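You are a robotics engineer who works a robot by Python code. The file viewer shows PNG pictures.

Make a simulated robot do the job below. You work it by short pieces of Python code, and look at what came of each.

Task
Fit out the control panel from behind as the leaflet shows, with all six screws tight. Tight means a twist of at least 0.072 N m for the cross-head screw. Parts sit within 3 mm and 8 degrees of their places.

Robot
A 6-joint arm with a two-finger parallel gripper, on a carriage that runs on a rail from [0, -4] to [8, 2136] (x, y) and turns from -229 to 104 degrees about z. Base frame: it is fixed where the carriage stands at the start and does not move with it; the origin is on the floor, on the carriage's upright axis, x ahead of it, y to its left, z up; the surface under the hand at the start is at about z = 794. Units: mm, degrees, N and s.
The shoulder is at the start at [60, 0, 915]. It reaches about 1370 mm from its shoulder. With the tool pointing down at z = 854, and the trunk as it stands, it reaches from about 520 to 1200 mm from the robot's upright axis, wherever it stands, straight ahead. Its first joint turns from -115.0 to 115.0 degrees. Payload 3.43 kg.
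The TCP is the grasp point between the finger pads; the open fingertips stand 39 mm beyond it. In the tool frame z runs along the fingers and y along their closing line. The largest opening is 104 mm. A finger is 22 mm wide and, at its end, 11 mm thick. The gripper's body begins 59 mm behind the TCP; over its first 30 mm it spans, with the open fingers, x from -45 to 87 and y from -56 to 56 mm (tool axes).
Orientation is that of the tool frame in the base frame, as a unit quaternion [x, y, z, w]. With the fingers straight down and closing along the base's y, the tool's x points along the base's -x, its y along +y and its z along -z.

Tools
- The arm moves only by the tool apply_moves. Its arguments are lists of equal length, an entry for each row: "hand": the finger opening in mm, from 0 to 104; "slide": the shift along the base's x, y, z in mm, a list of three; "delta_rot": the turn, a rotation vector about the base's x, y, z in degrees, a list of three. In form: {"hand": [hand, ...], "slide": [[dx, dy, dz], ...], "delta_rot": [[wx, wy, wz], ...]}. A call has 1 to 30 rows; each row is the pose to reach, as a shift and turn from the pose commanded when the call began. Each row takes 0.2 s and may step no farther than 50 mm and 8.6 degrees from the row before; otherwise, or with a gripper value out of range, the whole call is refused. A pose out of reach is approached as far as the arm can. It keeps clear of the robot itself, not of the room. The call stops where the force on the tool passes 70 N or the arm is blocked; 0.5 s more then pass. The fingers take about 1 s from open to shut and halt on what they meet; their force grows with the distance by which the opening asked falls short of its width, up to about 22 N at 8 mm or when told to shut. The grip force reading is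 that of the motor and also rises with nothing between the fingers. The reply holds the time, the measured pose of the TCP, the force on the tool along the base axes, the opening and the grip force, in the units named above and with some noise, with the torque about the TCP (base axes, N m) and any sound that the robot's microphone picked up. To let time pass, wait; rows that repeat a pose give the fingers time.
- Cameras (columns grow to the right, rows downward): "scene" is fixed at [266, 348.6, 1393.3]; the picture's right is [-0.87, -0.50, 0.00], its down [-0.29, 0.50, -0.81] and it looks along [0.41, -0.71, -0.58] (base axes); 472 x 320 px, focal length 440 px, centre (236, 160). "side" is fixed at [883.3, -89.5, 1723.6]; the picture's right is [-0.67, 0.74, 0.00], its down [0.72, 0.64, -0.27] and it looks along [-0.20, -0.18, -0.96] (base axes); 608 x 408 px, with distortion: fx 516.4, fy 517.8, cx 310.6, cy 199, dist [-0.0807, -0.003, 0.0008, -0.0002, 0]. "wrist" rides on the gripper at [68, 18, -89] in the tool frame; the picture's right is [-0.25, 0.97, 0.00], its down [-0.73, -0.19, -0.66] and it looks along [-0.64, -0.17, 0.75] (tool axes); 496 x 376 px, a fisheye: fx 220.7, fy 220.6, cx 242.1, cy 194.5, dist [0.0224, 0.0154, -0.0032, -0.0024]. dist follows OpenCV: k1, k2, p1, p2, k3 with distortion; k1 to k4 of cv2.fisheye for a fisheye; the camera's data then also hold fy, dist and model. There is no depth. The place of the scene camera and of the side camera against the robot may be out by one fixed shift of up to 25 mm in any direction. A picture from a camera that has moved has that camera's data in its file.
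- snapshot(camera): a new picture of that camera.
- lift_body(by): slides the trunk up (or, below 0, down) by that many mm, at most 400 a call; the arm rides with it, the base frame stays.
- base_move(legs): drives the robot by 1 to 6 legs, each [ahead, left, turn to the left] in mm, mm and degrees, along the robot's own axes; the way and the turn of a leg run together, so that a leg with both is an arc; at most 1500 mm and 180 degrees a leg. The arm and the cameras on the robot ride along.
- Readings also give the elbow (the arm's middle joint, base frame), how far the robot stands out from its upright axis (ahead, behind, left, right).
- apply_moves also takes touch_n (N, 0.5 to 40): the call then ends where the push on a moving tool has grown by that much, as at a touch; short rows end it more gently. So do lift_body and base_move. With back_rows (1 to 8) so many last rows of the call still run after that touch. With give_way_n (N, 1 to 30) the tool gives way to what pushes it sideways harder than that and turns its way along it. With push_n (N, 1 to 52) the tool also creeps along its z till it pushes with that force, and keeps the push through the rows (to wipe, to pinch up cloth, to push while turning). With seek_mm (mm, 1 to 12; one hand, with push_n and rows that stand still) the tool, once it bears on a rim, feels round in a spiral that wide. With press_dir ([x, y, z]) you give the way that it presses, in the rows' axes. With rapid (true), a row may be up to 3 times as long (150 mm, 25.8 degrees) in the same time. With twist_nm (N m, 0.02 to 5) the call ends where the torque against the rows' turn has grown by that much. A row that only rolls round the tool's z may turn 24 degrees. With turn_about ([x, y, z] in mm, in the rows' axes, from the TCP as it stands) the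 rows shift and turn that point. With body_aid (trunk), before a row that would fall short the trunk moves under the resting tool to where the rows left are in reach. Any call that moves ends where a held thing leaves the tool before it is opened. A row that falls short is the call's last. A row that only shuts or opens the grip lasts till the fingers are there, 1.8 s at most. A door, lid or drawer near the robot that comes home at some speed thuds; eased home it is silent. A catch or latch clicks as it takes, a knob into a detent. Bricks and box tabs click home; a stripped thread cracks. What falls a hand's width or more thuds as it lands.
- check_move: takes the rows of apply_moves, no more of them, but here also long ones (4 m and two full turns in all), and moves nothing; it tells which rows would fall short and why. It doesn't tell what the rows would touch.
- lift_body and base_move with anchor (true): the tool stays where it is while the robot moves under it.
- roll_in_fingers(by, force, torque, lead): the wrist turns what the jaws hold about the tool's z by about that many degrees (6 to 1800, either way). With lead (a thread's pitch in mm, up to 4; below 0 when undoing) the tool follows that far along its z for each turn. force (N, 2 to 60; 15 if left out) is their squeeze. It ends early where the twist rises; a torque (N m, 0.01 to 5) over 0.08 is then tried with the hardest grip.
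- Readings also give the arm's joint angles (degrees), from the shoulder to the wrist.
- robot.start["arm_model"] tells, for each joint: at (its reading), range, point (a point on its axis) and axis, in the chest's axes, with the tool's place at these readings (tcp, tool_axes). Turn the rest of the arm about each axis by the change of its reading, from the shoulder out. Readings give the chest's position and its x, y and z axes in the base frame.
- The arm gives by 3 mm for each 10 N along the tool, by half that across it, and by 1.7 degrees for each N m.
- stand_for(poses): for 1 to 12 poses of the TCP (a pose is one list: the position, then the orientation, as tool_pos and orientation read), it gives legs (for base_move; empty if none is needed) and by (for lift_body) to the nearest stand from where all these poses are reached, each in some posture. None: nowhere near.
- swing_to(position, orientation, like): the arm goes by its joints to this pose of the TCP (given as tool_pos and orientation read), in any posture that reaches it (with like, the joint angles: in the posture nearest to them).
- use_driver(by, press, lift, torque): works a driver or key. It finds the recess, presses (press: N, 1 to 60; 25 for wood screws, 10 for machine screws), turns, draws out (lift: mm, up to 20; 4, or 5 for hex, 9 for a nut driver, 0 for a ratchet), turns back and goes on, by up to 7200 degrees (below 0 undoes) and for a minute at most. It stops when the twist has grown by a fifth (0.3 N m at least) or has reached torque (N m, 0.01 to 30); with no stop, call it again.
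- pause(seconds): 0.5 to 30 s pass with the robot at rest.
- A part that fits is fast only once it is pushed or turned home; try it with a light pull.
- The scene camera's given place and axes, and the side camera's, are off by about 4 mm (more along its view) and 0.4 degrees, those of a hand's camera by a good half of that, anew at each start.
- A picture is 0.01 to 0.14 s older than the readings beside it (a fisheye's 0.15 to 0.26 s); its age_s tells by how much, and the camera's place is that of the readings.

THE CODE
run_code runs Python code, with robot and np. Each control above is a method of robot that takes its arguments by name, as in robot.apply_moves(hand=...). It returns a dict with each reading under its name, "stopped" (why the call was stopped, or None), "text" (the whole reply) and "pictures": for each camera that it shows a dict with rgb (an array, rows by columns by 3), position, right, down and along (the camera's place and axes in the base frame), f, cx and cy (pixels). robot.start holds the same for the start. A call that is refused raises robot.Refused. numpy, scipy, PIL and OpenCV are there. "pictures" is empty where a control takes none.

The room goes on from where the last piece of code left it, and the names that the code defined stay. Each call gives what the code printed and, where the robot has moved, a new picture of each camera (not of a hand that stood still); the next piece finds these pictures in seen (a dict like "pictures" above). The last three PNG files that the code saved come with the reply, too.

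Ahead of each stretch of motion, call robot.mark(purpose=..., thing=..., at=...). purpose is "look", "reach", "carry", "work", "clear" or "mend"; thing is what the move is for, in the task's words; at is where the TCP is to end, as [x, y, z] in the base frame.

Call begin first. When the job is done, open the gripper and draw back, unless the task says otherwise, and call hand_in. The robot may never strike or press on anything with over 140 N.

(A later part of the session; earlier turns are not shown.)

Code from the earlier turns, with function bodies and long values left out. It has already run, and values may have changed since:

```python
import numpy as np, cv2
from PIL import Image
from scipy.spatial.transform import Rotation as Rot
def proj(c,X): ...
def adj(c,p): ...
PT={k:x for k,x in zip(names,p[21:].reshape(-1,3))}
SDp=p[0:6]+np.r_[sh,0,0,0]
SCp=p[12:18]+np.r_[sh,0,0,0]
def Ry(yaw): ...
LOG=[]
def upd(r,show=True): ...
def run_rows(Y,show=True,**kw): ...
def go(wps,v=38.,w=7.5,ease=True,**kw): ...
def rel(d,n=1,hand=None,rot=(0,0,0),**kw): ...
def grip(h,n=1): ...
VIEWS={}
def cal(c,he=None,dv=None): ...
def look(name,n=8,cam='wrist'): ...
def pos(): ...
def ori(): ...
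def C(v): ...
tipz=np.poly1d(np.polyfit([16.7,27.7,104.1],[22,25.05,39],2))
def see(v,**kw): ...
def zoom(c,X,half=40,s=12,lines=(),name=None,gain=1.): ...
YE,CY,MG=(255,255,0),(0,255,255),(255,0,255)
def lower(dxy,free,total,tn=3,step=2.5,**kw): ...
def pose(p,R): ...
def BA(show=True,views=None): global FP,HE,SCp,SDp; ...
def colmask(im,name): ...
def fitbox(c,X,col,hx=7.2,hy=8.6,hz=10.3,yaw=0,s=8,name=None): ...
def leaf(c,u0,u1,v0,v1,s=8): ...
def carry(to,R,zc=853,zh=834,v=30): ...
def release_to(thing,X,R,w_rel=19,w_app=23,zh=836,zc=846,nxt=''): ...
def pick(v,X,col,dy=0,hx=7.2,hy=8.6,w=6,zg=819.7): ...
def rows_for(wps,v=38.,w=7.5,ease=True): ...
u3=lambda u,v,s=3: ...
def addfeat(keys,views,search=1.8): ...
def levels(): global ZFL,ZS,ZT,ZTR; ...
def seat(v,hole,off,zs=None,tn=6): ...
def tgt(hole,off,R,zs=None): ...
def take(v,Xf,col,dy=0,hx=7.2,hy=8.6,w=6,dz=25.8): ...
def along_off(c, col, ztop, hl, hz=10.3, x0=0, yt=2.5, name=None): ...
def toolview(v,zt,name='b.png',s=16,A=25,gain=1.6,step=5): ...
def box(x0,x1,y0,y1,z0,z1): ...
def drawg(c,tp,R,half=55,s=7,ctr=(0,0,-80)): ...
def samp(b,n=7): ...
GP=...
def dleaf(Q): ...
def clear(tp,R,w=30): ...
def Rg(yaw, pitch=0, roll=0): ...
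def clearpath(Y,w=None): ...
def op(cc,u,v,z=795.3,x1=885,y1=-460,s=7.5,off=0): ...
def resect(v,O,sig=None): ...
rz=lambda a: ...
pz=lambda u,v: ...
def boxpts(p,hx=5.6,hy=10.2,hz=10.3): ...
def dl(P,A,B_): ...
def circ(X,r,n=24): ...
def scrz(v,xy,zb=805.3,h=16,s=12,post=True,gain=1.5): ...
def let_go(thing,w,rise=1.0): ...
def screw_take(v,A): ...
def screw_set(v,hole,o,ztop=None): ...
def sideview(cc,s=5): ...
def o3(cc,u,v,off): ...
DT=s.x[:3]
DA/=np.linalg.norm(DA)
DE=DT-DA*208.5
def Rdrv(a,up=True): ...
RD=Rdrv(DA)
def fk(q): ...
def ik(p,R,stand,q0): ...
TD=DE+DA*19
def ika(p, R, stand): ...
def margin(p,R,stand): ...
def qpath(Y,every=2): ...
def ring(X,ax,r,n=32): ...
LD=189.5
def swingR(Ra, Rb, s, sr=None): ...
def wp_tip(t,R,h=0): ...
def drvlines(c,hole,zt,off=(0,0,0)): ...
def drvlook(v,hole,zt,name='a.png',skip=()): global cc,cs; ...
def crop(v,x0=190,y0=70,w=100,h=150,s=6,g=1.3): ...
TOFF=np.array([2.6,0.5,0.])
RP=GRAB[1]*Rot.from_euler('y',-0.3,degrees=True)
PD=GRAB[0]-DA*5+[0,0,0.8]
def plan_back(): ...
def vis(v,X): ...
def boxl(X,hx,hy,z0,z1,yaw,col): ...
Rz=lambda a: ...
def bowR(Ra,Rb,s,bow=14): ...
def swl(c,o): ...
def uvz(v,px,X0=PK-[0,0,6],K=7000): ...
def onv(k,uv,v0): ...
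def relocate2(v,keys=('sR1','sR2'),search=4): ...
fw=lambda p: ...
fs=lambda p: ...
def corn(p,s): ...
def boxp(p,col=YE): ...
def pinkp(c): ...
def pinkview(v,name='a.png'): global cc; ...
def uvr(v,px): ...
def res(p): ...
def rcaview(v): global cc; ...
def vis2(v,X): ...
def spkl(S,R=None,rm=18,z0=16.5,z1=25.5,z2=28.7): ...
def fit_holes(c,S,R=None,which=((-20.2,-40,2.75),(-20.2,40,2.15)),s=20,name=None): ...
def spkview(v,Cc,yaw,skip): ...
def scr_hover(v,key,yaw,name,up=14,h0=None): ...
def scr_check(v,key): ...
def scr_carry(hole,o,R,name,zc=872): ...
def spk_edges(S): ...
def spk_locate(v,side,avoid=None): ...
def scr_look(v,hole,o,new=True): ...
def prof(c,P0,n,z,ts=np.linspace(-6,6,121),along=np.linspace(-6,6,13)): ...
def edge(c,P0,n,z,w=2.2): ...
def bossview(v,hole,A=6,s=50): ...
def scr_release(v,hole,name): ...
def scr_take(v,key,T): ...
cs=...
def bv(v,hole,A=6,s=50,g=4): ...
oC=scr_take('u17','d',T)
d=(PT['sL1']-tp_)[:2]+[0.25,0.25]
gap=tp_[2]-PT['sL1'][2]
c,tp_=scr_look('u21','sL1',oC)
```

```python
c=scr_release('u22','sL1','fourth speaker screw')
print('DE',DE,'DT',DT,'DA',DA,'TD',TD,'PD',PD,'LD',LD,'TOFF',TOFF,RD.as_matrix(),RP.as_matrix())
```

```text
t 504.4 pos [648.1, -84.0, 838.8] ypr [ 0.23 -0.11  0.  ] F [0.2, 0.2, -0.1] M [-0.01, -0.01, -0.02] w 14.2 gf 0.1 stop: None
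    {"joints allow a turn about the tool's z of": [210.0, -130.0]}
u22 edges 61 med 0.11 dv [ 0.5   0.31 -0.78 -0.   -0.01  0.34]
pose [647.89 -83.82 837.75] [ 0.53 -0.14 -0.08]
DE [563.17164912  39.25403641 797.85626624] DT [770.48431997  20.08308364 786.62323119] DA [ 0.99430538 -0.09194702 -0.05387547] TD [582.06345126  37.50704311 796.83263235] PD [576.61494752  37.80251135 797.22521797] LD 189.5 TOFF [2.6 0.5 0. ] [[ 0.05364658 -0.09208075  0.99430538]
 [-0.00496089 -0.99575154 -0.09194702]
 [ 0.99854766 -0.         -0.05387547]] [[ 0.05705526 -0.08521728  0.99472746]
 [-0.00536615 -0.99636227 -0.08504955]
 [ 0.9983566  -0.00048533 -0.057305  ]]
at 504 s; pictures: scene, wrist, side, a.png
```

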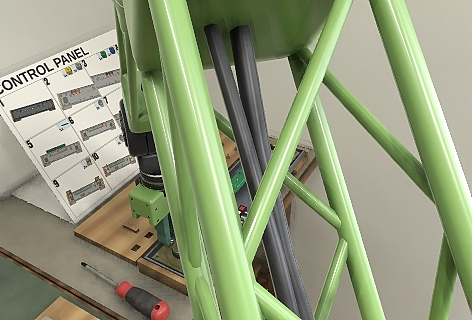

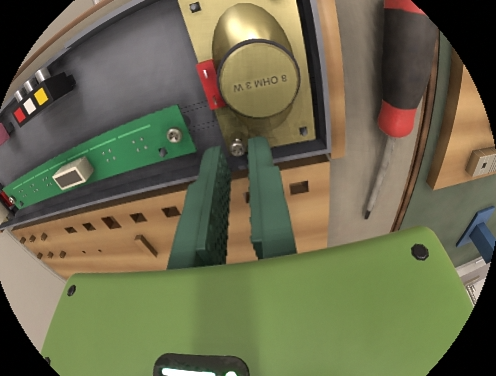

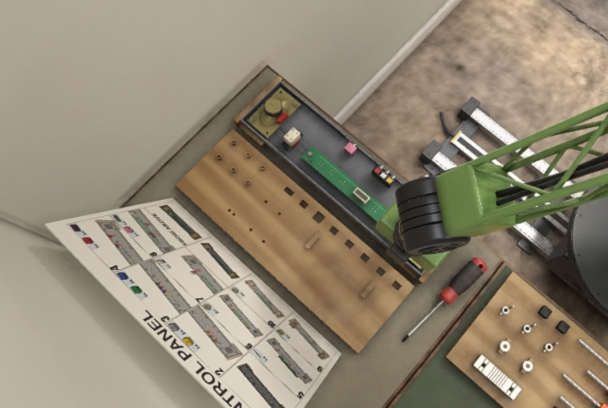

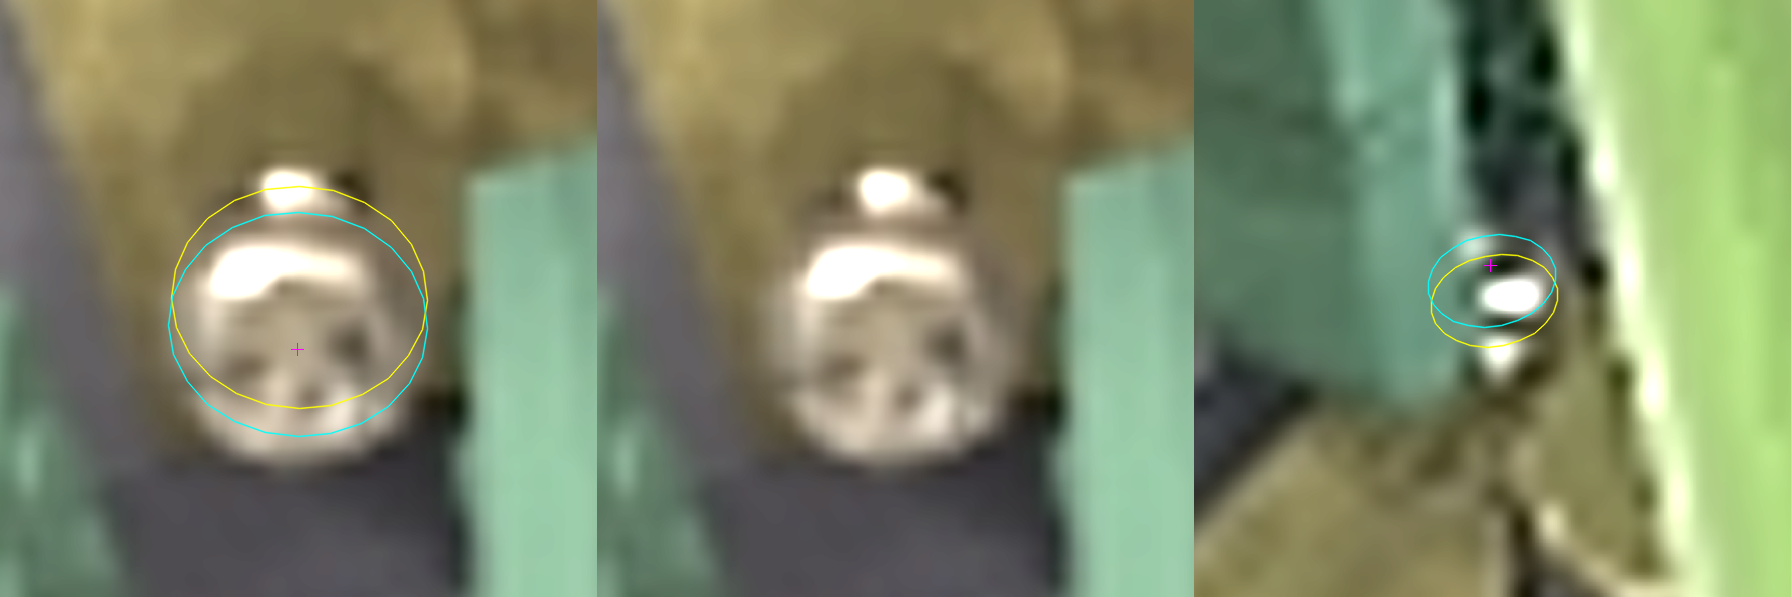

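```python
DT2=PD+RP.apply([0,0,LD]);DE2=DT2-RP.apply([0,0,208.5]);print(DE2,DT2)
sd=adj(look('s',8,'side'),SDp);cc=adj(look('s',8,'scene'),SCp);c=C('u22')
L=[([DE2,DT2],CY),([DT2],MG),([DE2],MG)]
Image.fromarray(np.vstack([np.hstack([zoom(k,DE2+RP.apply([0,0,20]),30,9.9,L,gain=1.3)[:590,:590] for k in (sd,cc,sd)]),np.hstack([zoom(k,DT2,30,9.9,L,gain=1.3)[:590,:590] for k in (sd,cc,c)])])).save('a.png')
print([ (l['t'],l['tool_pos'],l['grip_width'],l['joint angles'],(l['stopped'] or '')[:30]) for l in LOG if 'tool_pos' in l and abs(l['tool_pos'][1]-37)<12 and l['tool_pos'][2]<840])
```

```text
[557.71512585  39.41845273 798.31401298] [765.11580042  21.68562236 786.36592036]
[(128.5, [559.3, 41.4, 820.9], 48.1, [8.6, 53.9, 0.0, 144.6, 133.0, 99.7, -13.4], ''), (130.9, [581.5, 38.3, 795.7], 48.1, [7.0, 56.3, 0.0, 141.7, 134.1, 99.7, -12.9], 'stopped in row 8: the force on'), (131.6, [581.6, 38.4, 795.6], 33.8, [7.0, 56.3, 0.0, 141.7, 134.0, 99.6, -12.9], ''), (361.7, [576.6, 37.0, 803.4], 32.9, [7.5, 55.4, 0.0, 142.1, 133.3, 98.8, -12.7], ''), (363.0, [576.8, 36.0, 794.8], 32.9, [7.6, 56.3, 0.0, 141.9, 133.2, 99.3, -13.2], ''), (363.6, [576.3, 36.8, 794.9], 47.9, [7.5, 56.3, 0.0, 142.0, 133.2, 99.4, -13.3], '')]
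at 504 s; pictures: a.png
```

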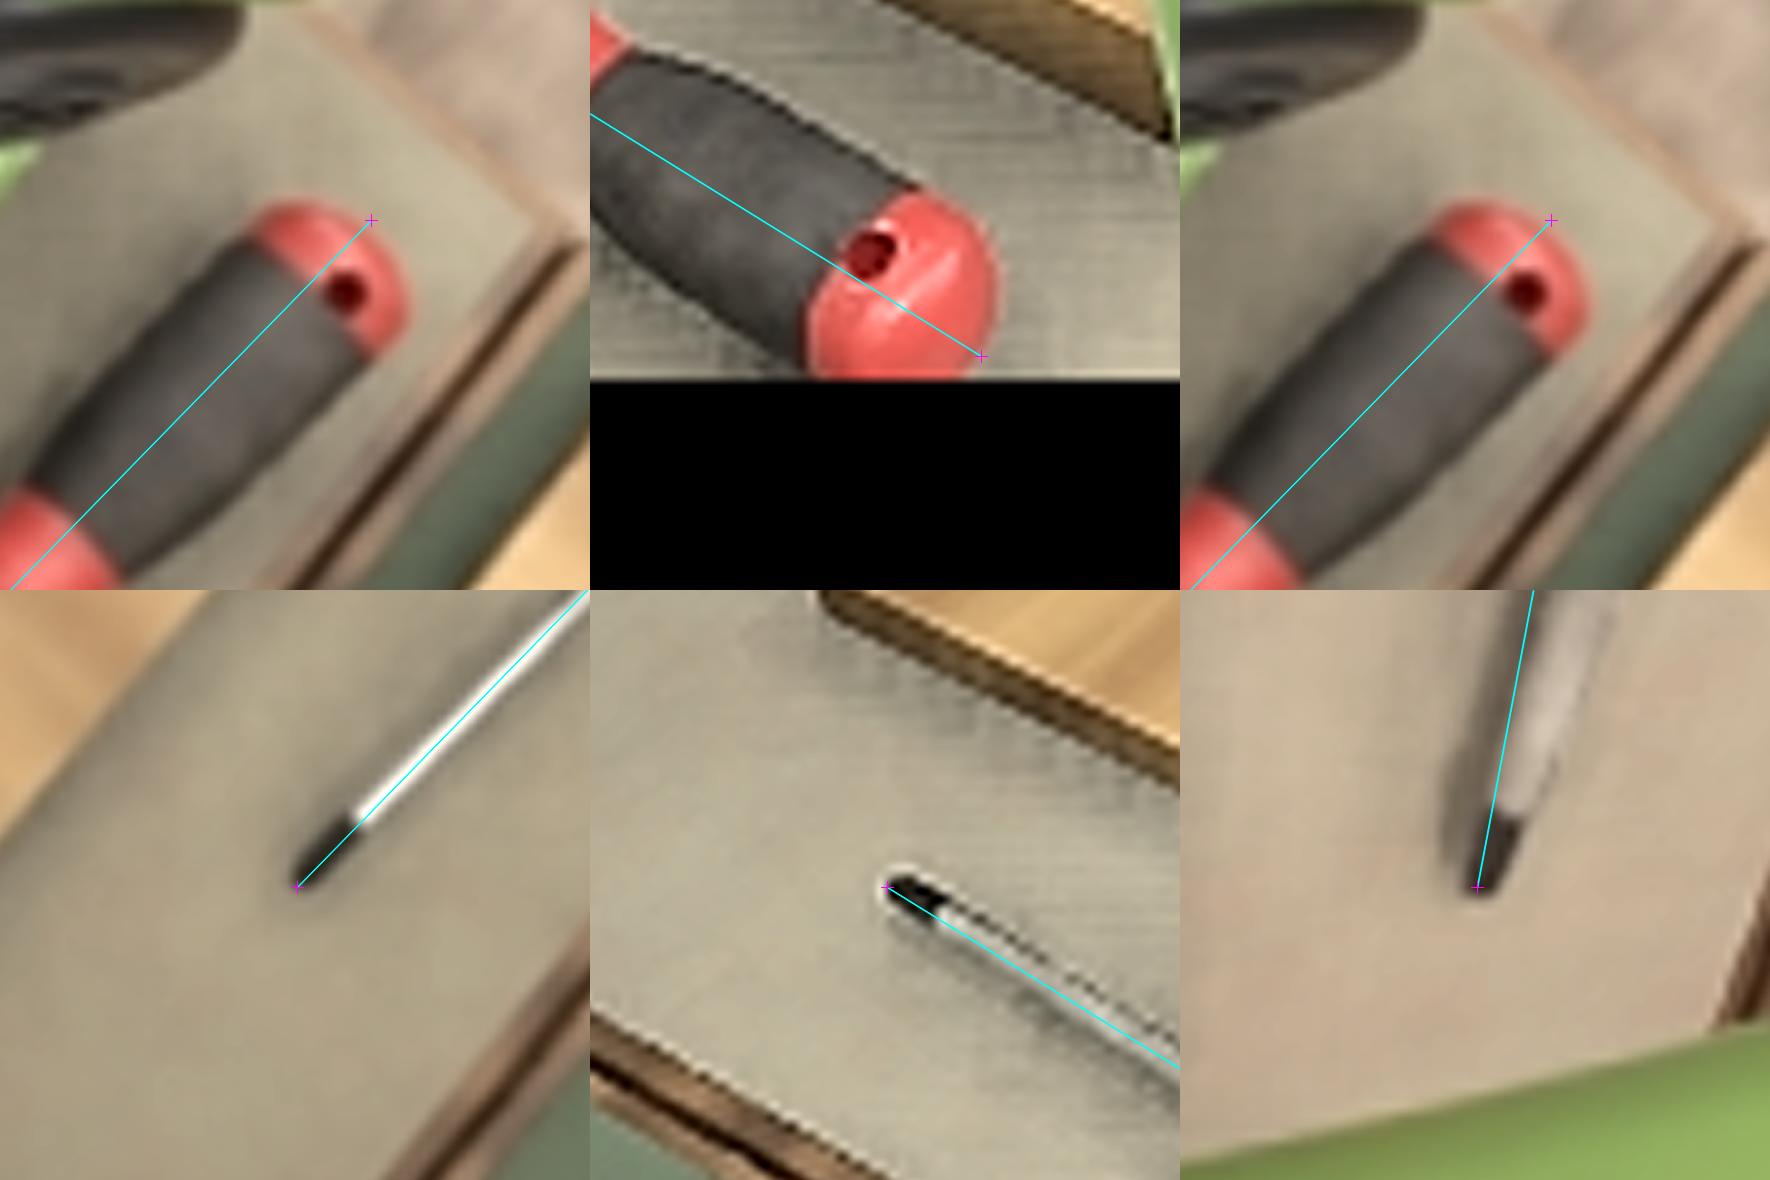

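```python
pA=pos();RA=ori();PG=np.array([576.8,37.6,796.8]);DAp=RP.apply([0,0,1]);HV=PG-DAp*24+[0,0,24]
def pts(tp,R,w):
    Q=np.vstack([GP,samp(box(-11,11,-w/2-15,w/2+15,-59,0),4),samp(box(-11,11,-w/2-11,w/2+11,0,tipz(w)),3)]);return tp+R.apply(Q)
def low(Y,skip=0):
    p0,r0=pos(),ori();o=[]
    for y in Y:
        Q=pts(p0+y[:3],Rot.from_rotvec(y[3:6],degrees=True)*r0,y[6]);m=(Q[:,0]>520)&(Q[:,1]<-8);n=(Q[:,0]>515)&(Q[:,1]>=-8)
        o.append((Q[m,2].min() if m.any() else 999,Q[n,2].min() if n.any() else 999,Q[:,2].min()))
    print(np.round(np.array(o)).astype(int).T)
for bow in (0,14,-14,28,-28):
    W=[(pA+[0,0,14],RA,15),(pA+[-2,4,40],bowR(RA,RP,.03,bow),18)]
    for s,u,z in ((.2,.25,905),(.4,.5,915),(.6,.72,910),(.8,.9,885),(.96,1,848)):
        W.append((np.r_[pA[:2]+(HV-pA)[:2]*u,z],bowR(RA,RP,s,bow),15+33*min(1,s*1.3)))
    W.append((HV,RP,48))
    Y=rows_for(W,v=30,w=8);print(bow,len(Y));qq=qpath(Y)
    if bow==14: low(Y);print(np.round(qq[::3]))
```

```text
0 31
min margin [17.2 48.2  1.9 29.6 15.9  1.8] max step [  0.6   2.7   2.6  15.8   5.4 338.1] end [  9.  54. 145. 132.  99. -13.]
14 34
min margin [16.6 50.2  2.2 31.7 15.9 -7.4] max step [  0.9   2.6   1.9   8.4   4.6 347.9] end [  9.  54. 145. 132.  99. -13.]
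[[831 856 865 870 874 876 877 878 879 878 878 876 875 873 872 871 870 869
  868 867 865 870 872 870 999 999 999 999 999 999 999 999 999 999]
 [999 999 999 999 958 959 957 954 951 886 885 880 878 875 873 870 867 865
  861 857 854 850 847 845 843 841 838 833 826 817 811 810 809 809]
 [831 856 865 870 874 876 877 878 879 878 878 876 875 873 872 870 867 865
  861 857 854 850 847 845 843 839 829 818 804 791 784 782 781 781]]
[[  -2.   41.  102.    0.   37.  -41.]
 [  -0.   36.  107.   15.   32.  -75.]
 [   2.   34.  112.   38.   30. -120.]
 [   5.   33.  117.   63.   32. -166.]
 [   6.   32.  122.   80.   36.  156.]
 [   8.   33.  127.   97.   43.  116.]
 [   9.   34.  133.  110.   52.   82.]
 [  10.   37.  138.  122.   63.   50.]
 [  10.   42.  142.  128.   76.   25.]
 [   9.   48.  145.  132.   90.    1.]
 [   9.   53.  145.  132.   99.  -13.]
 [   9.   54.  145.  132.   99.  -13.]]
-14 30
min margin [17.2 47.4  1.5 92.  15.9 -6. ] max step [  0.9   2.7   3.1 134.4  16.1 352.6] end [  9.  54. 145. -48. -99. 167.]
28 36
min margin [15.3 52.8  2.3 32.  15.9 -6.9] max step [  1.1   2.5   2.    7.5   4.7 350.6] end [  9.  54. 145. 132.  99. -13.]
-28 29
min margin [ 17.2  47.8   0.7 116.   15.9  -6. ] max step [  1.6   2.7   3.5  57.2   8.  352.8] end [  9.  54. 145. -48. -99. 167.]
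at 504 s; pictures: none, as the robot has not moved
```

```python
def swing2(Ra,Rb,s,bow=0,flip=True,sr=None):
    sr=s if sr is None else sr
    za,zb=Ra.apply([0,0,1]),Rb.apply([0,0,1]);ax=np.cross(za,zb);n=np.linalg.norm(ax);an=np.arctan2(n,za@zb);ax=ax/max(n,1e-9)
    roll=((Rot.from_rotvec(ax*an)*Ra).inv()*Rb).as_rotvec()[2]
    if flip: roll-=2*np.pi*np.sign(roll)
    R=Rot.from_rotvec(ax*an*s)*Ra*Rot.from_rotvec([0,0,roll*sr])
    z=R.apply([0,0,1]);a2=np.cross(z,[0,1,0]);a2/=np.linalg.norm(a2)
    return Rot.from_rotvec(a2*np.radians(bow)*np.sin(np.pi*s)**1.5)*R
for bow in (0,8,14):
    W=[(pA+[0,0,14],RA,15),(pA+[-2,4,40],swing2(RA,RP,.03,bow),18)]
    for s,u,z in ((.2,.25,900),(.4,.5,908),(.6,.72,903),(.8,.9,882),(.96,1,846)):
        W.append((np.r_[pA[:2]+(HV-pA)[:2]*u,z],swing2(RA,RP,s,bow),15+33*min(1,s*1.3)))
    W.append((HV,RP,48))
    Y=rows_for(W,v=30,w=8.2);print(bow,len(Y));qq=qpath(Y)
    if bow==8: low(Y);print(np.round(qq[::3]));Yk=Y
print(robot.check_move(hand=[float(h) for h in Yk[:30,6]],slide=Yk[:30,:3].tolist(),delta_rot=Yk[:30,3:6].tolist())['text'])
```

```text
0 32
min margin [ 17.2  48.8   2.   29.4  15.9 104.3] max step [ 0.6  2.5  2.5 16.   5.2  8.7] end [  9.  54. 145. 132.  99. -13.]
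8 31
min margin [ 17.1  49.8   2.1  31.4  15.9 118.5] max step [ 0.8  2.6  2.3 11.1  5.3  4.2] end [  9.  54. 145. 132.  99. -13.]
[[831 856 863 867 869 870 871 871 871 871 870 869 867 864 893 905 903 899
  894 888 882 885 999 999 999 999 999 999 999 999 999]
 [999 999 999 952 957 957 957 958 960 897 901 869 868 865 861 859 856 853
  850 846 844 842 839 836 831 824 816 811 810 809 809]
 [831 856 863 867 869 870 871 871 871 871 870 869 867 864 861 859 856 853
  850 846 844 842 839 828 816 802 790 784 782 781 781]]
[[ -2.  41. 102.   0.  37. -41.]
 [ -1.  36. 107.  15.  31. -34.]
 [  2.  33. 114.  40.  25. -38.]
 [  4.  32. 120.  73.  27. -49.]
 [  6.  32. 126.  97.  34. -53.]
 [  8.  33. 132. 114.  45. -50.]
 [  9.  36. 138. 124.  59. -42.]
 [  9.  41. 142. 131.  75. -32.]
 [  9.  48. 145. 133.  90. -20.]
 [  9.  53. 145. 132.  99. -14.]
 [  9.  54. 145. 132.  99. -13.]]
14 31
min margin [ 16.6  50.8   2.2  31.6  15.9 126.4] max step [0.9 2.6 2.1 8.7 5.2 3.9] end [  9.  54. 145. 132.  99. -13.]
every row is in reach
at 504 s; pictures: scene, wrist, side
```

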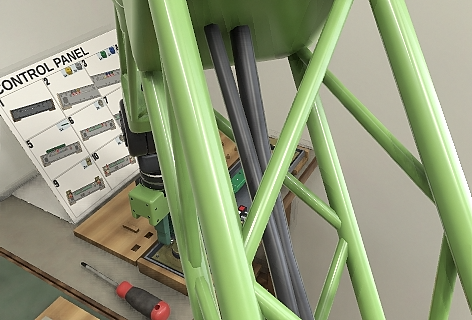

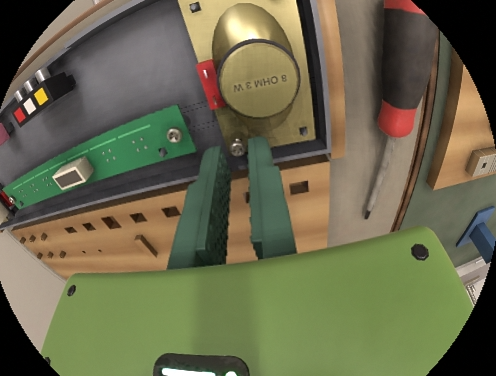

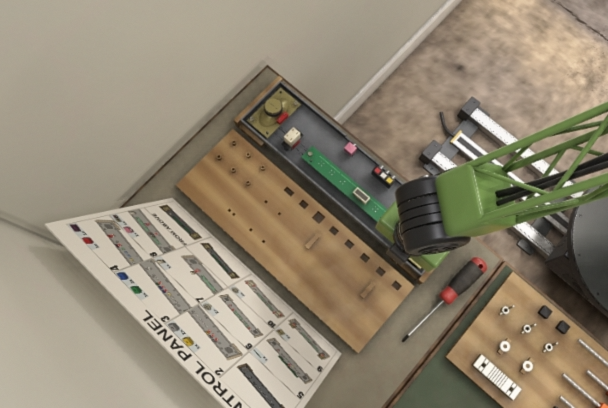

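```python
HV=PG-DAp*18+[0,0,24];bow=10
W=[(pA+[0,0,14],RA,15),(pA+[-2,4,40],swing2(RA,RP,.03,bow),18)]
for s,u,z in ((.2,.25,900),(.4,.5,908),(.6,.72,903),(.8,.9,882),(.96,1,846)):
    W.append((np.r_[pA[:2]+(HV-pA)[:2]*u,z],swing2(RA,RP,s,bow),15+33*min(1,s*1.3)))
W.append((HV,RP,48))
Y=rows_for(W,v=34,w=8.35);print(len(Y));qq=qpath(Y);low(Y)
robot.mark(purpose='reach',thing='screwdriver',at=[float(x) for x in PG])
run_rows(Y)
look('v1');c=cal(VIEWS['v1']);print(c['TP'],pos())
L=[([DE2,DT2],CY),(ring(DE2+DAp*45,DAp,17),YE),(ring(DE2+DAp*12,DAp,16.5),YE)]
Image.fromarray(zoom(c,DE2+DAp*50,110,4,L,gain=1.4)).save('a.png')
```

```text
31
min margin [ 17.5  50.2   2.6  30.9  16.2 121.7] max step [ 0.8  2.6  2.1 10.1  5.2  4.1] end [  9.  54. 144. 133.  99. -13.]
[[833 857 864 867 869 870 871 871 871 871 870 869 867 864 893 905 903 899
  894 888 881 885 999 999 999 999 999 999 999 999 999]
 [999 999 999 953 958 958 958 960 962 898 901 869 868 866 861 859 856 853
  850 847 844 842 839 836 831 824 816 811 809 809 809]
 [833 857 864 867 869 870 871 871 871 871 870 869 867 864 861 859 856 853
  850 847 844 842 838 827 816 802 790 783 781 781 781]]
t 510.9 pos [559.0, 39.0, 821.7] ypr [121.19 -84.4  -58.41] F [0.1, -1.0, 0.8] M [0.01, 0.03, 0.02] w 47.2 gf 0.1 stop: None
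    {"joints allow a turn about the tool's z of": [180.0, -160.0]}
t 511.1 pos [559.0, 39.0, 821.7] ypr [120.34 -84.26 -59.25] F [0.4, -0.1, -0.4] M [0.02, 0.0, -0.01] w 47.2 gf 0.0 stop: None
    {"joints allow a turn about the tool's z of": [180.0, -160.0]}
[558.08620408  38.9631187  822.78624755] [558.08620408  38.9631187  822.78624755]
at 511 s; pictures: scene, wrist, side, a.png
```

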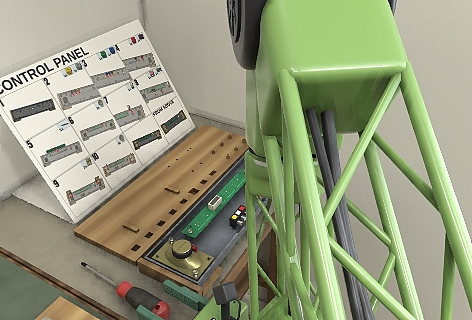

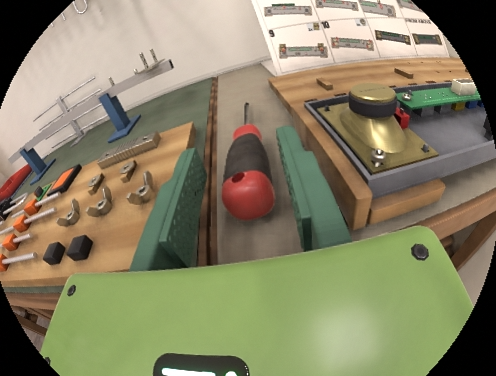

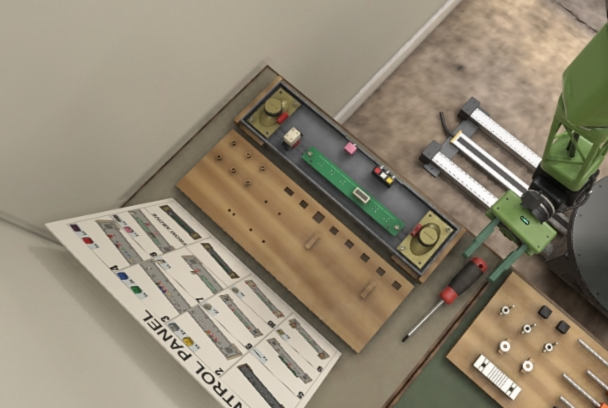

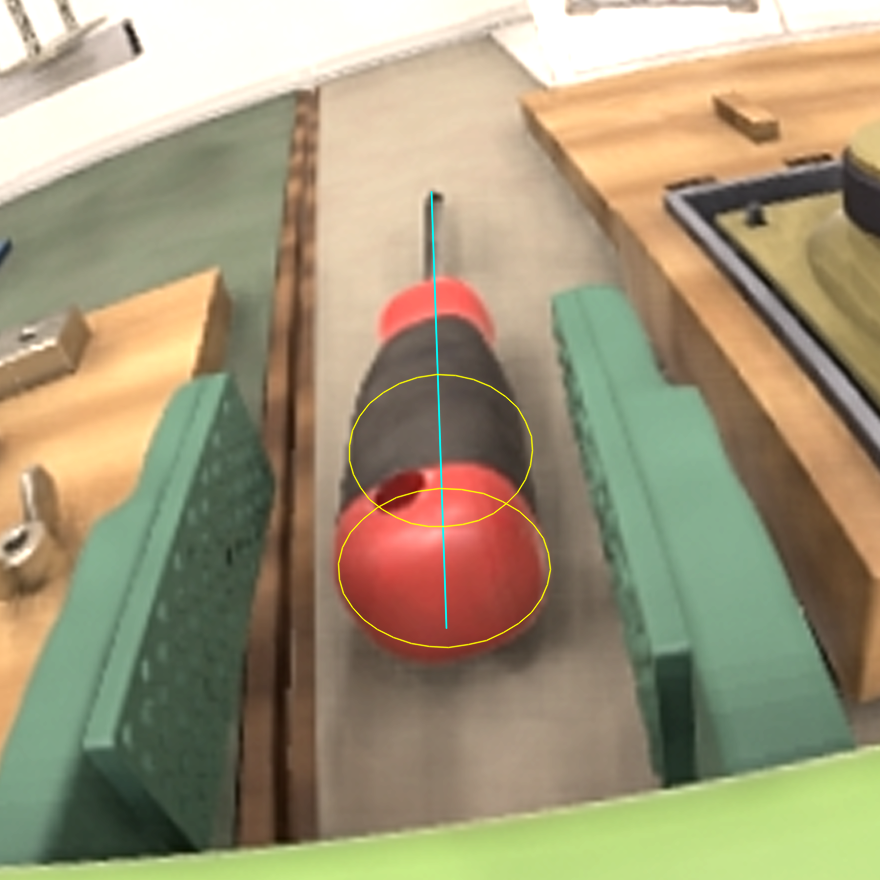

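```python
PG=np.array([577.3,38.0,797.0])
p0=pos()
go([(p0+(PG-p0)*[0.35,0.35,0.7],RP,48),(PG,RP,48)],v=7,touch_n=5,ease=False)
look('v2');c=cal(VIEWS['v2']);print(c['TP'],'handle axis in tool',np.round(c['TR'].inv().apply(DE2+DAp*20-c['TP']),1))
if abs(c['TP'][2]-797)<2 and abs(c['TP'][0]-577.3)<3: grip(0)
look('v3');c=cal(VIEWS['v3']);print(c['TP'])
sd=adj(look('s',8,'side'),SDp);cc=adj(look('s',8,'scene'),SCp)
t=c['TP']+c['TR'].apply([0,0,LD]);L=[([c['TP'],t],CY),([t],MG)]
print('tip',t)
Image.fromarray(np.hstack([zoom(k,t,30,9.9,L,gain=1.3)[:590,:590] for k in (sd,cc,c)])).save('a.png')
```

```text
t 512.8 pos [577.0, 38.8, 796.8] ypr [126.94 -84.1  -52.57] F [0.0, -0.8, -0.3] M [-0.02, -0.02, 0.0] w 47.2 gf 0.0 stop: None
    {"joints allow a turn about the tool's z of": [180.0, -160.0]}
[577.08665073  38.88934659 796.87611266] handle axis in tool [0.3 1.1 0.6]
t 513.8 pos [577.1, 38.6, 796.8] ypr [125.67 -84.19 -53.85] F [-0.3, -0.2, -0.2] M [0.02, 0.03, -0.02] w 33.9 gf 21.4 stop: None
    {'mean force': [0.12, -0.15, 0.27], "joints allow a turn about the tool's z of": [180.0, -160.0]}
[577.21216352  38.69113334 796.84935865]
tip [765.70485522  22.90394436 785.38114874]
at 514 s; pictures: scene, wrist, side, a.png
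```

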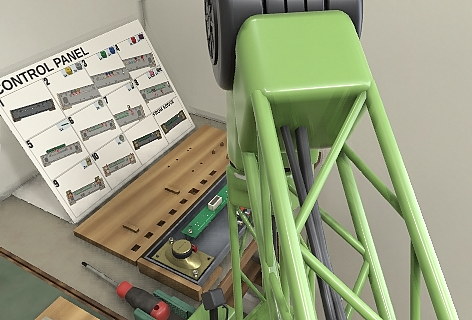

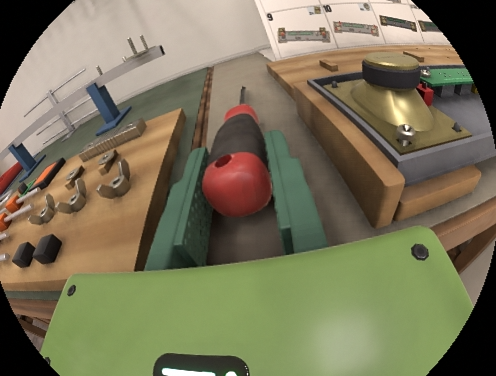

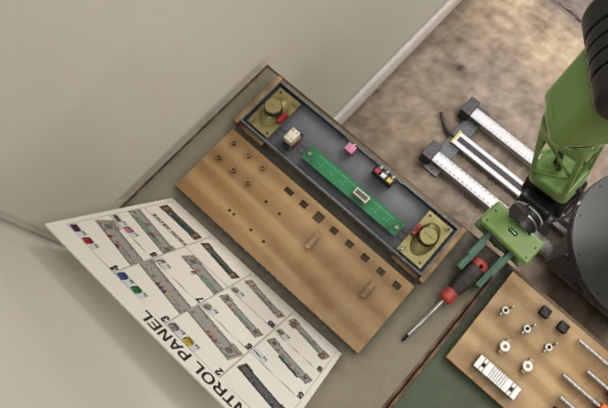

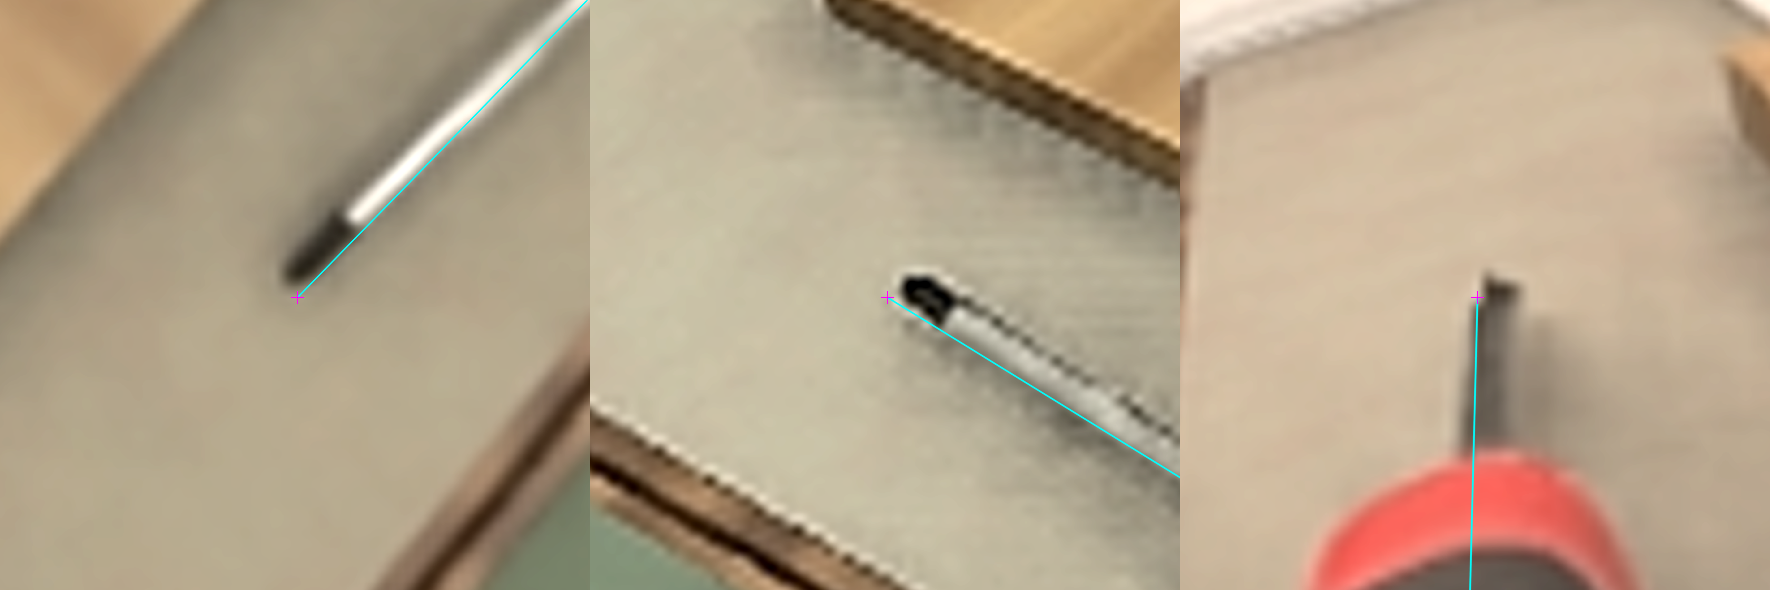

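```python
for l in LOG:
    if 'tool_pos' in l and l['tool_pos'][2]>980 and 130<l['t']<365:
        R=Rot.from_quat(l['orientation']);z=R.apply([0,0,1])
        print(l['t'],l['tool_pos'],'lean',np.round(np.degrees(z[:2]),2),'tip',np.round(np.array(l['tool_pos'])+z*LD,1),'q7',l['joint angles'][-1],'w',l['grip_width'],l['stopped'])
print([l['text'] for l in LOG if 'twist has grown' in (l.get('stopped') or '')][-1])
from scipy.optimize import least_squares
obs=[(sd,proj(sd,t)+(np.array([284,283])-297)/9.9),(cc,proj(cc,t)+(np.array([903-590,283])-297)/9.9),(c,proj(c,t)+(np.array([1497-1180,280])-297)/9.9)]
s_=least_squares(lambda X:np.concatenate([proj(k,X)-u for k,u in obs]),t);print(s_.x,s_.fun,'in tool',c['TR'].inv().apply(s_.x-c['TP']))
PD=pos().copy();RP=ori();print(PD)
```

```text
137.4 [620.7, -114.2, 1025.1] lean [ 0.24 -0.27] tip [ 621.5 -115.1  835.6] q7 16.1 w 33.8 None
138.1 [620.4, -115.7, 1017.3] lean [ 0.24 -0.27] tip [ 621.2 -116.6  827.8] q7 16.0 w 33.8 None
198.0 [621.4, -114.4, 1013.0] lean [-0.01  0.23] tip [ 621.4 -113.6  823.5] q7 131.2 w 33.8 None
244.8 [621.5, -112.2, 1010.2] lean [-0.18 -0.27] tip [ 620.9 -113.1  820.7] q7 112.1 w 33.8 None
251.7 [621.6, -112.5, 1006.0] lean [ 0.96 -0.5 ] tip [ 624.8 -114.2  816.5] q7 -52.8 w 33.8 the twist has grown
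256.7 [622.5, -113.5, 1005.0] lean [ 0.92 -0.23] tip [ 625.5 -114.3  815.5] q7 -43.9 w 33.8 stopped in row 15: the torque grew by the amount asked; the commanded pose is now the measured one
259.4 [620.3, -324.3, 1019.9] lean [0.01 0.11] tip [ 620.3 -323.9  830.4] q7 -48.0 w 33.3 None
259.9 [622.9, -324.0, 1018.2] lean [0.01 0.23] tip [ 622.9 -323.2  828.7] q7 -47.9 w 33.3 None
321.2 [621.0, -319.6, 1012.2] lean [-0.78 -0.3 ] tip [ 618.4 -320.6  822.7] q7 117.2 w 33.3 None
355.8 [621.0, -320.7, 1003.6] lean [ 0.42 -1.23] tip [ 622.4 -324.8  814.1] q7 -0.7 w 33.3 the twist has grown
t: 355.8
tool_pos: [621.0, -320.7, 1003.6]
orientation: [0.438, 0.899, -0.008, 0.008]
wrist_force: [-0.3, -0.1, -0.3]
moment: [0.03, 0.0, 0.02]
grip_width: 33.3
gripper_force: 22.4
joint angles: [9.7, 44.2, 0.0, 71.4, -0.4, 63.0, -0.7]
elbow: [356.2, 29.2, 1379.0]
trunk travel left (down, up): [-530.0, 460.0]
robot x, y, heading: [-1.4, 478.7, -43.2]
stands out: [1056.0, 1382.0, 1472.0, 616.0]
chest position: [3.0, 481.8, 914.3]
chest axes: [[0.73, -0.6835, 0.0], [0.6835, 0.73, 0.0], [0.0, 0.0, 1.0]]
turned: 623.0
stopped: the twist has grown
[765.20956105  19.73652974 786.77039297] [ 0.23311407 -0.04252343 -0.24398718 -0.20600895  0.17851658  0.12762295] in tool [  1.39311938   3.18891337 189.18714035]
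[577.21216352  38.69113334 796.84935865]
at 514 s; pictures: none, as the robot has not moved
```

```python
TOFF=np.array([1.4,3.0,0]);LD=189.2
def wpt(t,R,h=0): return (np.array(t,float)-R.apply(TOFF+[0,0,LD]),R,h)
def tippath(Y):
    p0,r0=pos(),ori();o=np.array([p0+y[:3]+(Rot.from_rotvec(y[3:6],degrees=True)*r0).apply(TOFF+[0,0,LD]) for y in Y]);print(np.round(o).astype(int).T);return o
pA=pos();RA=ori();tA=pA+RA.apply(TOFF+[0,0,LD]);tE=np.r_[PT['sL1'][:2],825.]
for yaw in (-60,-100):
    RE=Ry(yaw)
    W=[(pA+[0,0,8],RA,0),(pA+[0,0,22],RA,0)]
    for s,ux,uy,z in ((.05,0,0,830),(.25,.1,.12,853),(.5,.35,.38,860),(.75,.7,.72,858),(.97,.98,.98,845)):
        W.append(wpt(np.r_[tA[:2]+(tE-tA)[:2]*[ux,uy],z],swingR(RA,RE,s)))
    W.append(wpt(tE,RE))
    Y=rows_for(W,v=36,w=7.8);print(yaw,len(Y));qq=qpath(Y);low(Y);tippath(Y);clearpath(Y)
```

```text
-60 26
min margin [ 19.3  41.    4.1  28.2  16.6 146.1] max step [ 0.9  5.4  3.2 17.5  7.9 11.4] end [-2. 32. 96. -0. 52. 19.]
[[ 999  999  901  917  931  948  972  983  960  965  969  979  989  999
  1007 1012 1013 1014 1014 1015 1016 1012 1001  998  997  997]
 [ 792  827  851  872  891  906  920  934  947  959  973  985  993 1042
  1055 1105 1106 1107 1108 1109 1111 1108 1098 1095 1094 1094]
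 [ 770  809  838  864  887  906  920  934  947  959  969  979  989  999
  1007 1012 1013 1014 1014 1015 1016 1012 1001  998  997  997]]
[[765 765 764 762 758 754 750 744 738 732 725 718 709 700 691 683 677 670
  662 655 647 644 643 643 643 643]
 [ 20  20  19  17  13   9   4  -1  -6 -11 -17 -23 -31 -38 -46 -52 -56 -61
  -66 -73 -79 -83 -83 -84 -84 -84]
 [801 827 838 845 849 852 855 857 858 859 860 860 861 861 861 860 856 853
  849 847 845 840 829 825 825 825]]
min wall 381.7 leaf 267.6 bodyz 770
-100 22
min margin [ 19.3  41.    4.1  28.2  16.6 111.9] max step [ 0.9  5.3  3.9 20.5  9.8 15.3] end [-2. 32. 96.  0. 52. 59.]
[[ 999  999  908  921  941  962  981  961  971  978  990 1001 1009 1012
  1013 1015 1016 1013 1002  998  997  997]
 [ 791  827  857  882  902  920  936  952  966  983  998 1046 1063 1074
  1117 1116 1115 1111 1099 1095 1094 1094]
 [ 770  808  842  873  902  920  936  952  966  978  990 1001 1009 1012
  1013 1015 1016 1013 1002  998  997  997]]
[[765 765 764 761 756 750 744 736 728 719 708 698 687 676 666 656 648 644
  643 643 643 643]
 [ 20  20  19  15  10   5  -1  -8 -15 -23 -31 -40 -49 -57 -65 -72 -79 -82
  -83 -84 -84 -84]
 [801 826 839 846 851 855 857 859 860 860 861 862 861 856 851 848 845 842
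  830 825 825 825]]
min wall 383.5 leaf 267.6 bodyz 770
at 514 s; pictures: none, as the robot has not moved
```

```python
RE=Ry(-60)
W=[(pA+[0,0,6],RA,0),(pA+[0,0,20],RA,0)]
for s,ux,uy,z in ((.05,0,0,830),(.25,.1,.12,853),(.5,.35,.38,860),(.75,.7,.72,858),(.97,.98,.98,845)):
    W.append(wpt(np.r_[tA[:2]+(tE-tA)[:2]*[ux,uy],z],swingR(RA,RE,s)))
W.append(wpt(tE+[0,0,1],RE))
Y=rows_for(W,v=33,w=7.3);print(len(Y))
robot.mark(purpose='carry',thing='screwdriver to the first speaker screw',at=[float(x) for x in W[-1][0]])
run_rows(Y)
def drv2(v,hole,zt=None,loc=True):
    global cs,cc
    zt=PT[hole][2]+9.5 if zt is None else zt
    look(v);c=cal(VIEWS[v])
    if loc:
        try: c=see(v,skip=[hole])
        except Exception as e: print('loc',e)
    cs=adj(look('s',8,'side'),SDp);cc=adj(look('s',8,'scene'),SCp)
    L,t=drvlines(c,hole,zt,TOFF);print('tip',np.round(t,2),'rel hole',np.round(t-PT[hole],2))
    X=np.r_[PT[hole][:2],zt+3]
    top=[zoom(k,X,h_,295/h_,L,gain=1.3)[:588,:588] for k,h_ in ((c,16),(cc,16),(cs,16))];bot=[zoom(k,X,h_,295/h_,[],gain=1.3)[:588,:588] for k,h_ in ((c,16),(cc,16),(cs,16))]
    Image.fromarray(np.vstack([np.hstack(top),np.hstack(bot)])).save('a.png');return c,t
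c,t=drv2('v4','sL1')
```

```text
27
t 519.3 pos [642.5, -86.1, 1015.8] ypr [-60.    -0.53   0.23] F [0.6, -0.2, -1.0] M [0.03, -0.04, -0.02] w 33.9 gf 21.2 stop: None
    {"joints allow a turn about the tool's z of": [150.0, -190.0]}
v4 n 4 rms 0.12 dv [-0.64 -0.3  -0.06 -0.08  0.07  0.03] k0 k1 k2 t2
pose [ 640.81  -87.17 1015.73] [-60.    -0.38   0.21]
tip [643.95 -83.78 826.56] rel hole [ 1.34 -0.16 20.42]
at 519 s; pictures: scene, wrist, side, a.png
```

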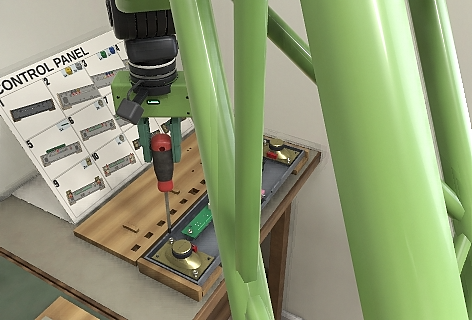

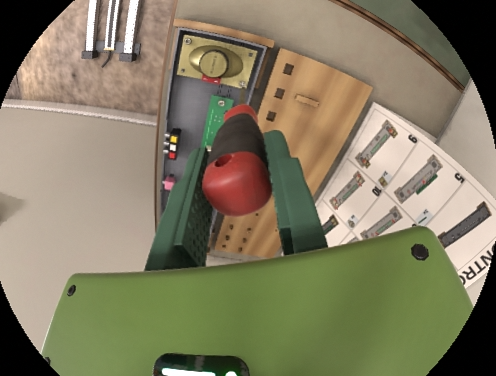

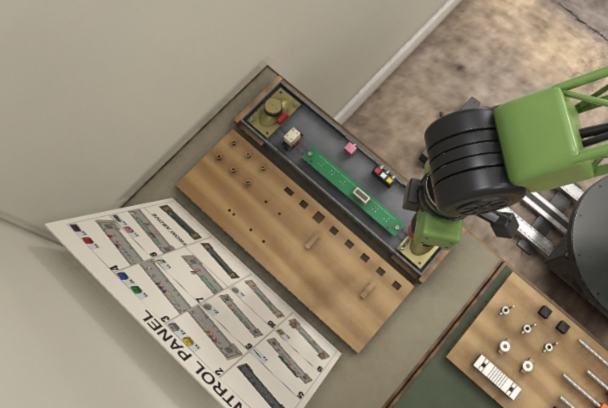

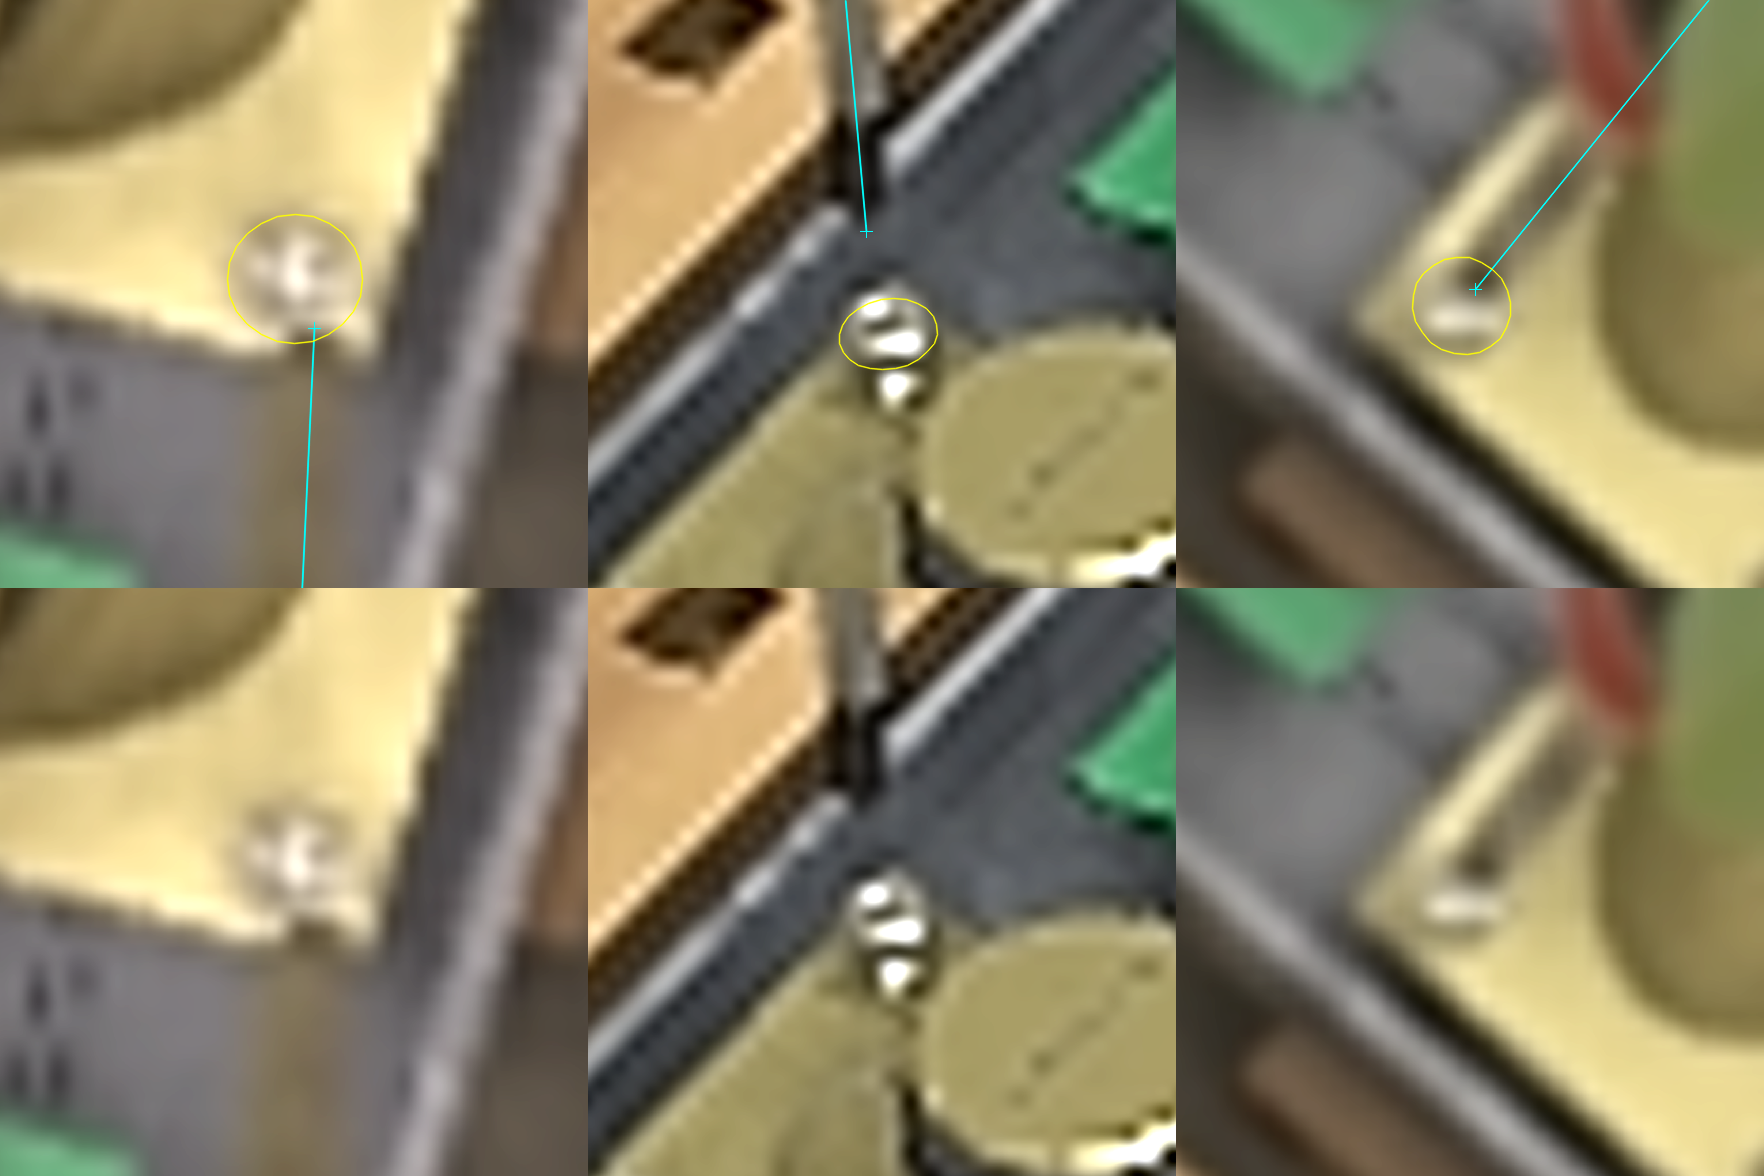

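```python
def tri_(hole,pix,zt=None,h_=16):
    zt=PT[hole][2]+9.5 if zt is None else zt
    X=np.r_[PT[hole][:2],zt+3];obs=[]
    for i,(k,p) in enumerate(zip((c,cc,cs),pix)):
        if p is not None: obs.append((k,proj(k,X)-h_+np.array([p[0]-588*i,p[1]])/(295/h_)))
    s_=least_squares(lambda Z:np.concatenate([proj(k,Z)-u for k,u in obs]),X);print(np.round(s_.x-PT[hole],2),np.round(s_.fun,2));return s_.x
tt=tri_('sL1',[(316,328),(858,214),(1477,284)]);hh=tri_('sL1',[(293,272),(888,322),(1463,306)])
print('tip in tool',c['TR'].inv().apply(tt-c['TP']))
d=np.r_[(hh-tt)[:2],822.3-tt[2]];print(d)
robot.mark(purpose='work',thing='first speaker screw',at=[float(x) for x in pos()+d+[0,0,-12]])
rel(d,2)
r=upd(robot.use_driver(by=3600,press=10,lift=4,torque=0.11));print(r['text'][-300:])
c,t=drv2('v5','sL1')
```

```text
[ 1.45  0.12 22.64] [0.07 0.2  0.15 0.08 0.22 0.17]
[-0.12  0.36  8.59] [ 0.07  0.31 -0.14  0.24  0.25 -0.1 ]
tip in tool [  1.5852026    3.25528911 186.97362884]
[-1.57536156  0.24346003 -6.48831817]
t 520.0 pos [639.2, -86.2, 1008.0] ypr [-60.    -0.53   0.23] F [0.3, 0.0, -1.3] M [-0.01, -0.01, -0.02] w 33.9 gf 21.2 stop: None
    {"joints allow a turn about the tool's z of": [150.0, -190.0]}
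t 579.9 pos [643.3, -83.9, 1003.3] ypr [-168.52    0.19    0.79] F [-0.6, -0.1, -0.5] M [0.0, -0.01, 0.0] w 33.5 gf 21.4 stop: None
    {'turned': 768.0}
 51.7, 126.7]
elbow: [350.6, 169.6, 1471.2]
trunk travel left (down, up): [-530.0, 460.0]
robot x, y, heading: [-1.4, 478.8, -43.2]
stands out: [935.0, 1382.0, 1472.0, 616.0]
chest position: [2.9, 481.9, 914.5]
chest axes: [[0.73, -0.6835, 0.0001], [0.6835, 0.73, 0.0], [0.0, 0.0, 1.0]]
turned: 768.0
v5 n 11 rms 0.12 dv [-0.27 -0.34 -1.03 -0.02  0.04 -0.01] e1 k0 k1 k2 k3 k4 k5 k6 k7 t1 t2
pose [ 642.47  -85.06 1001.87] [-168.54    0.26    0.75]
tip [643.58 -85.25 812.64] rel hole [ 0.97 -1.64  6.5 ]
at 580 s; pictures: scene, wrist, side, a.png
```

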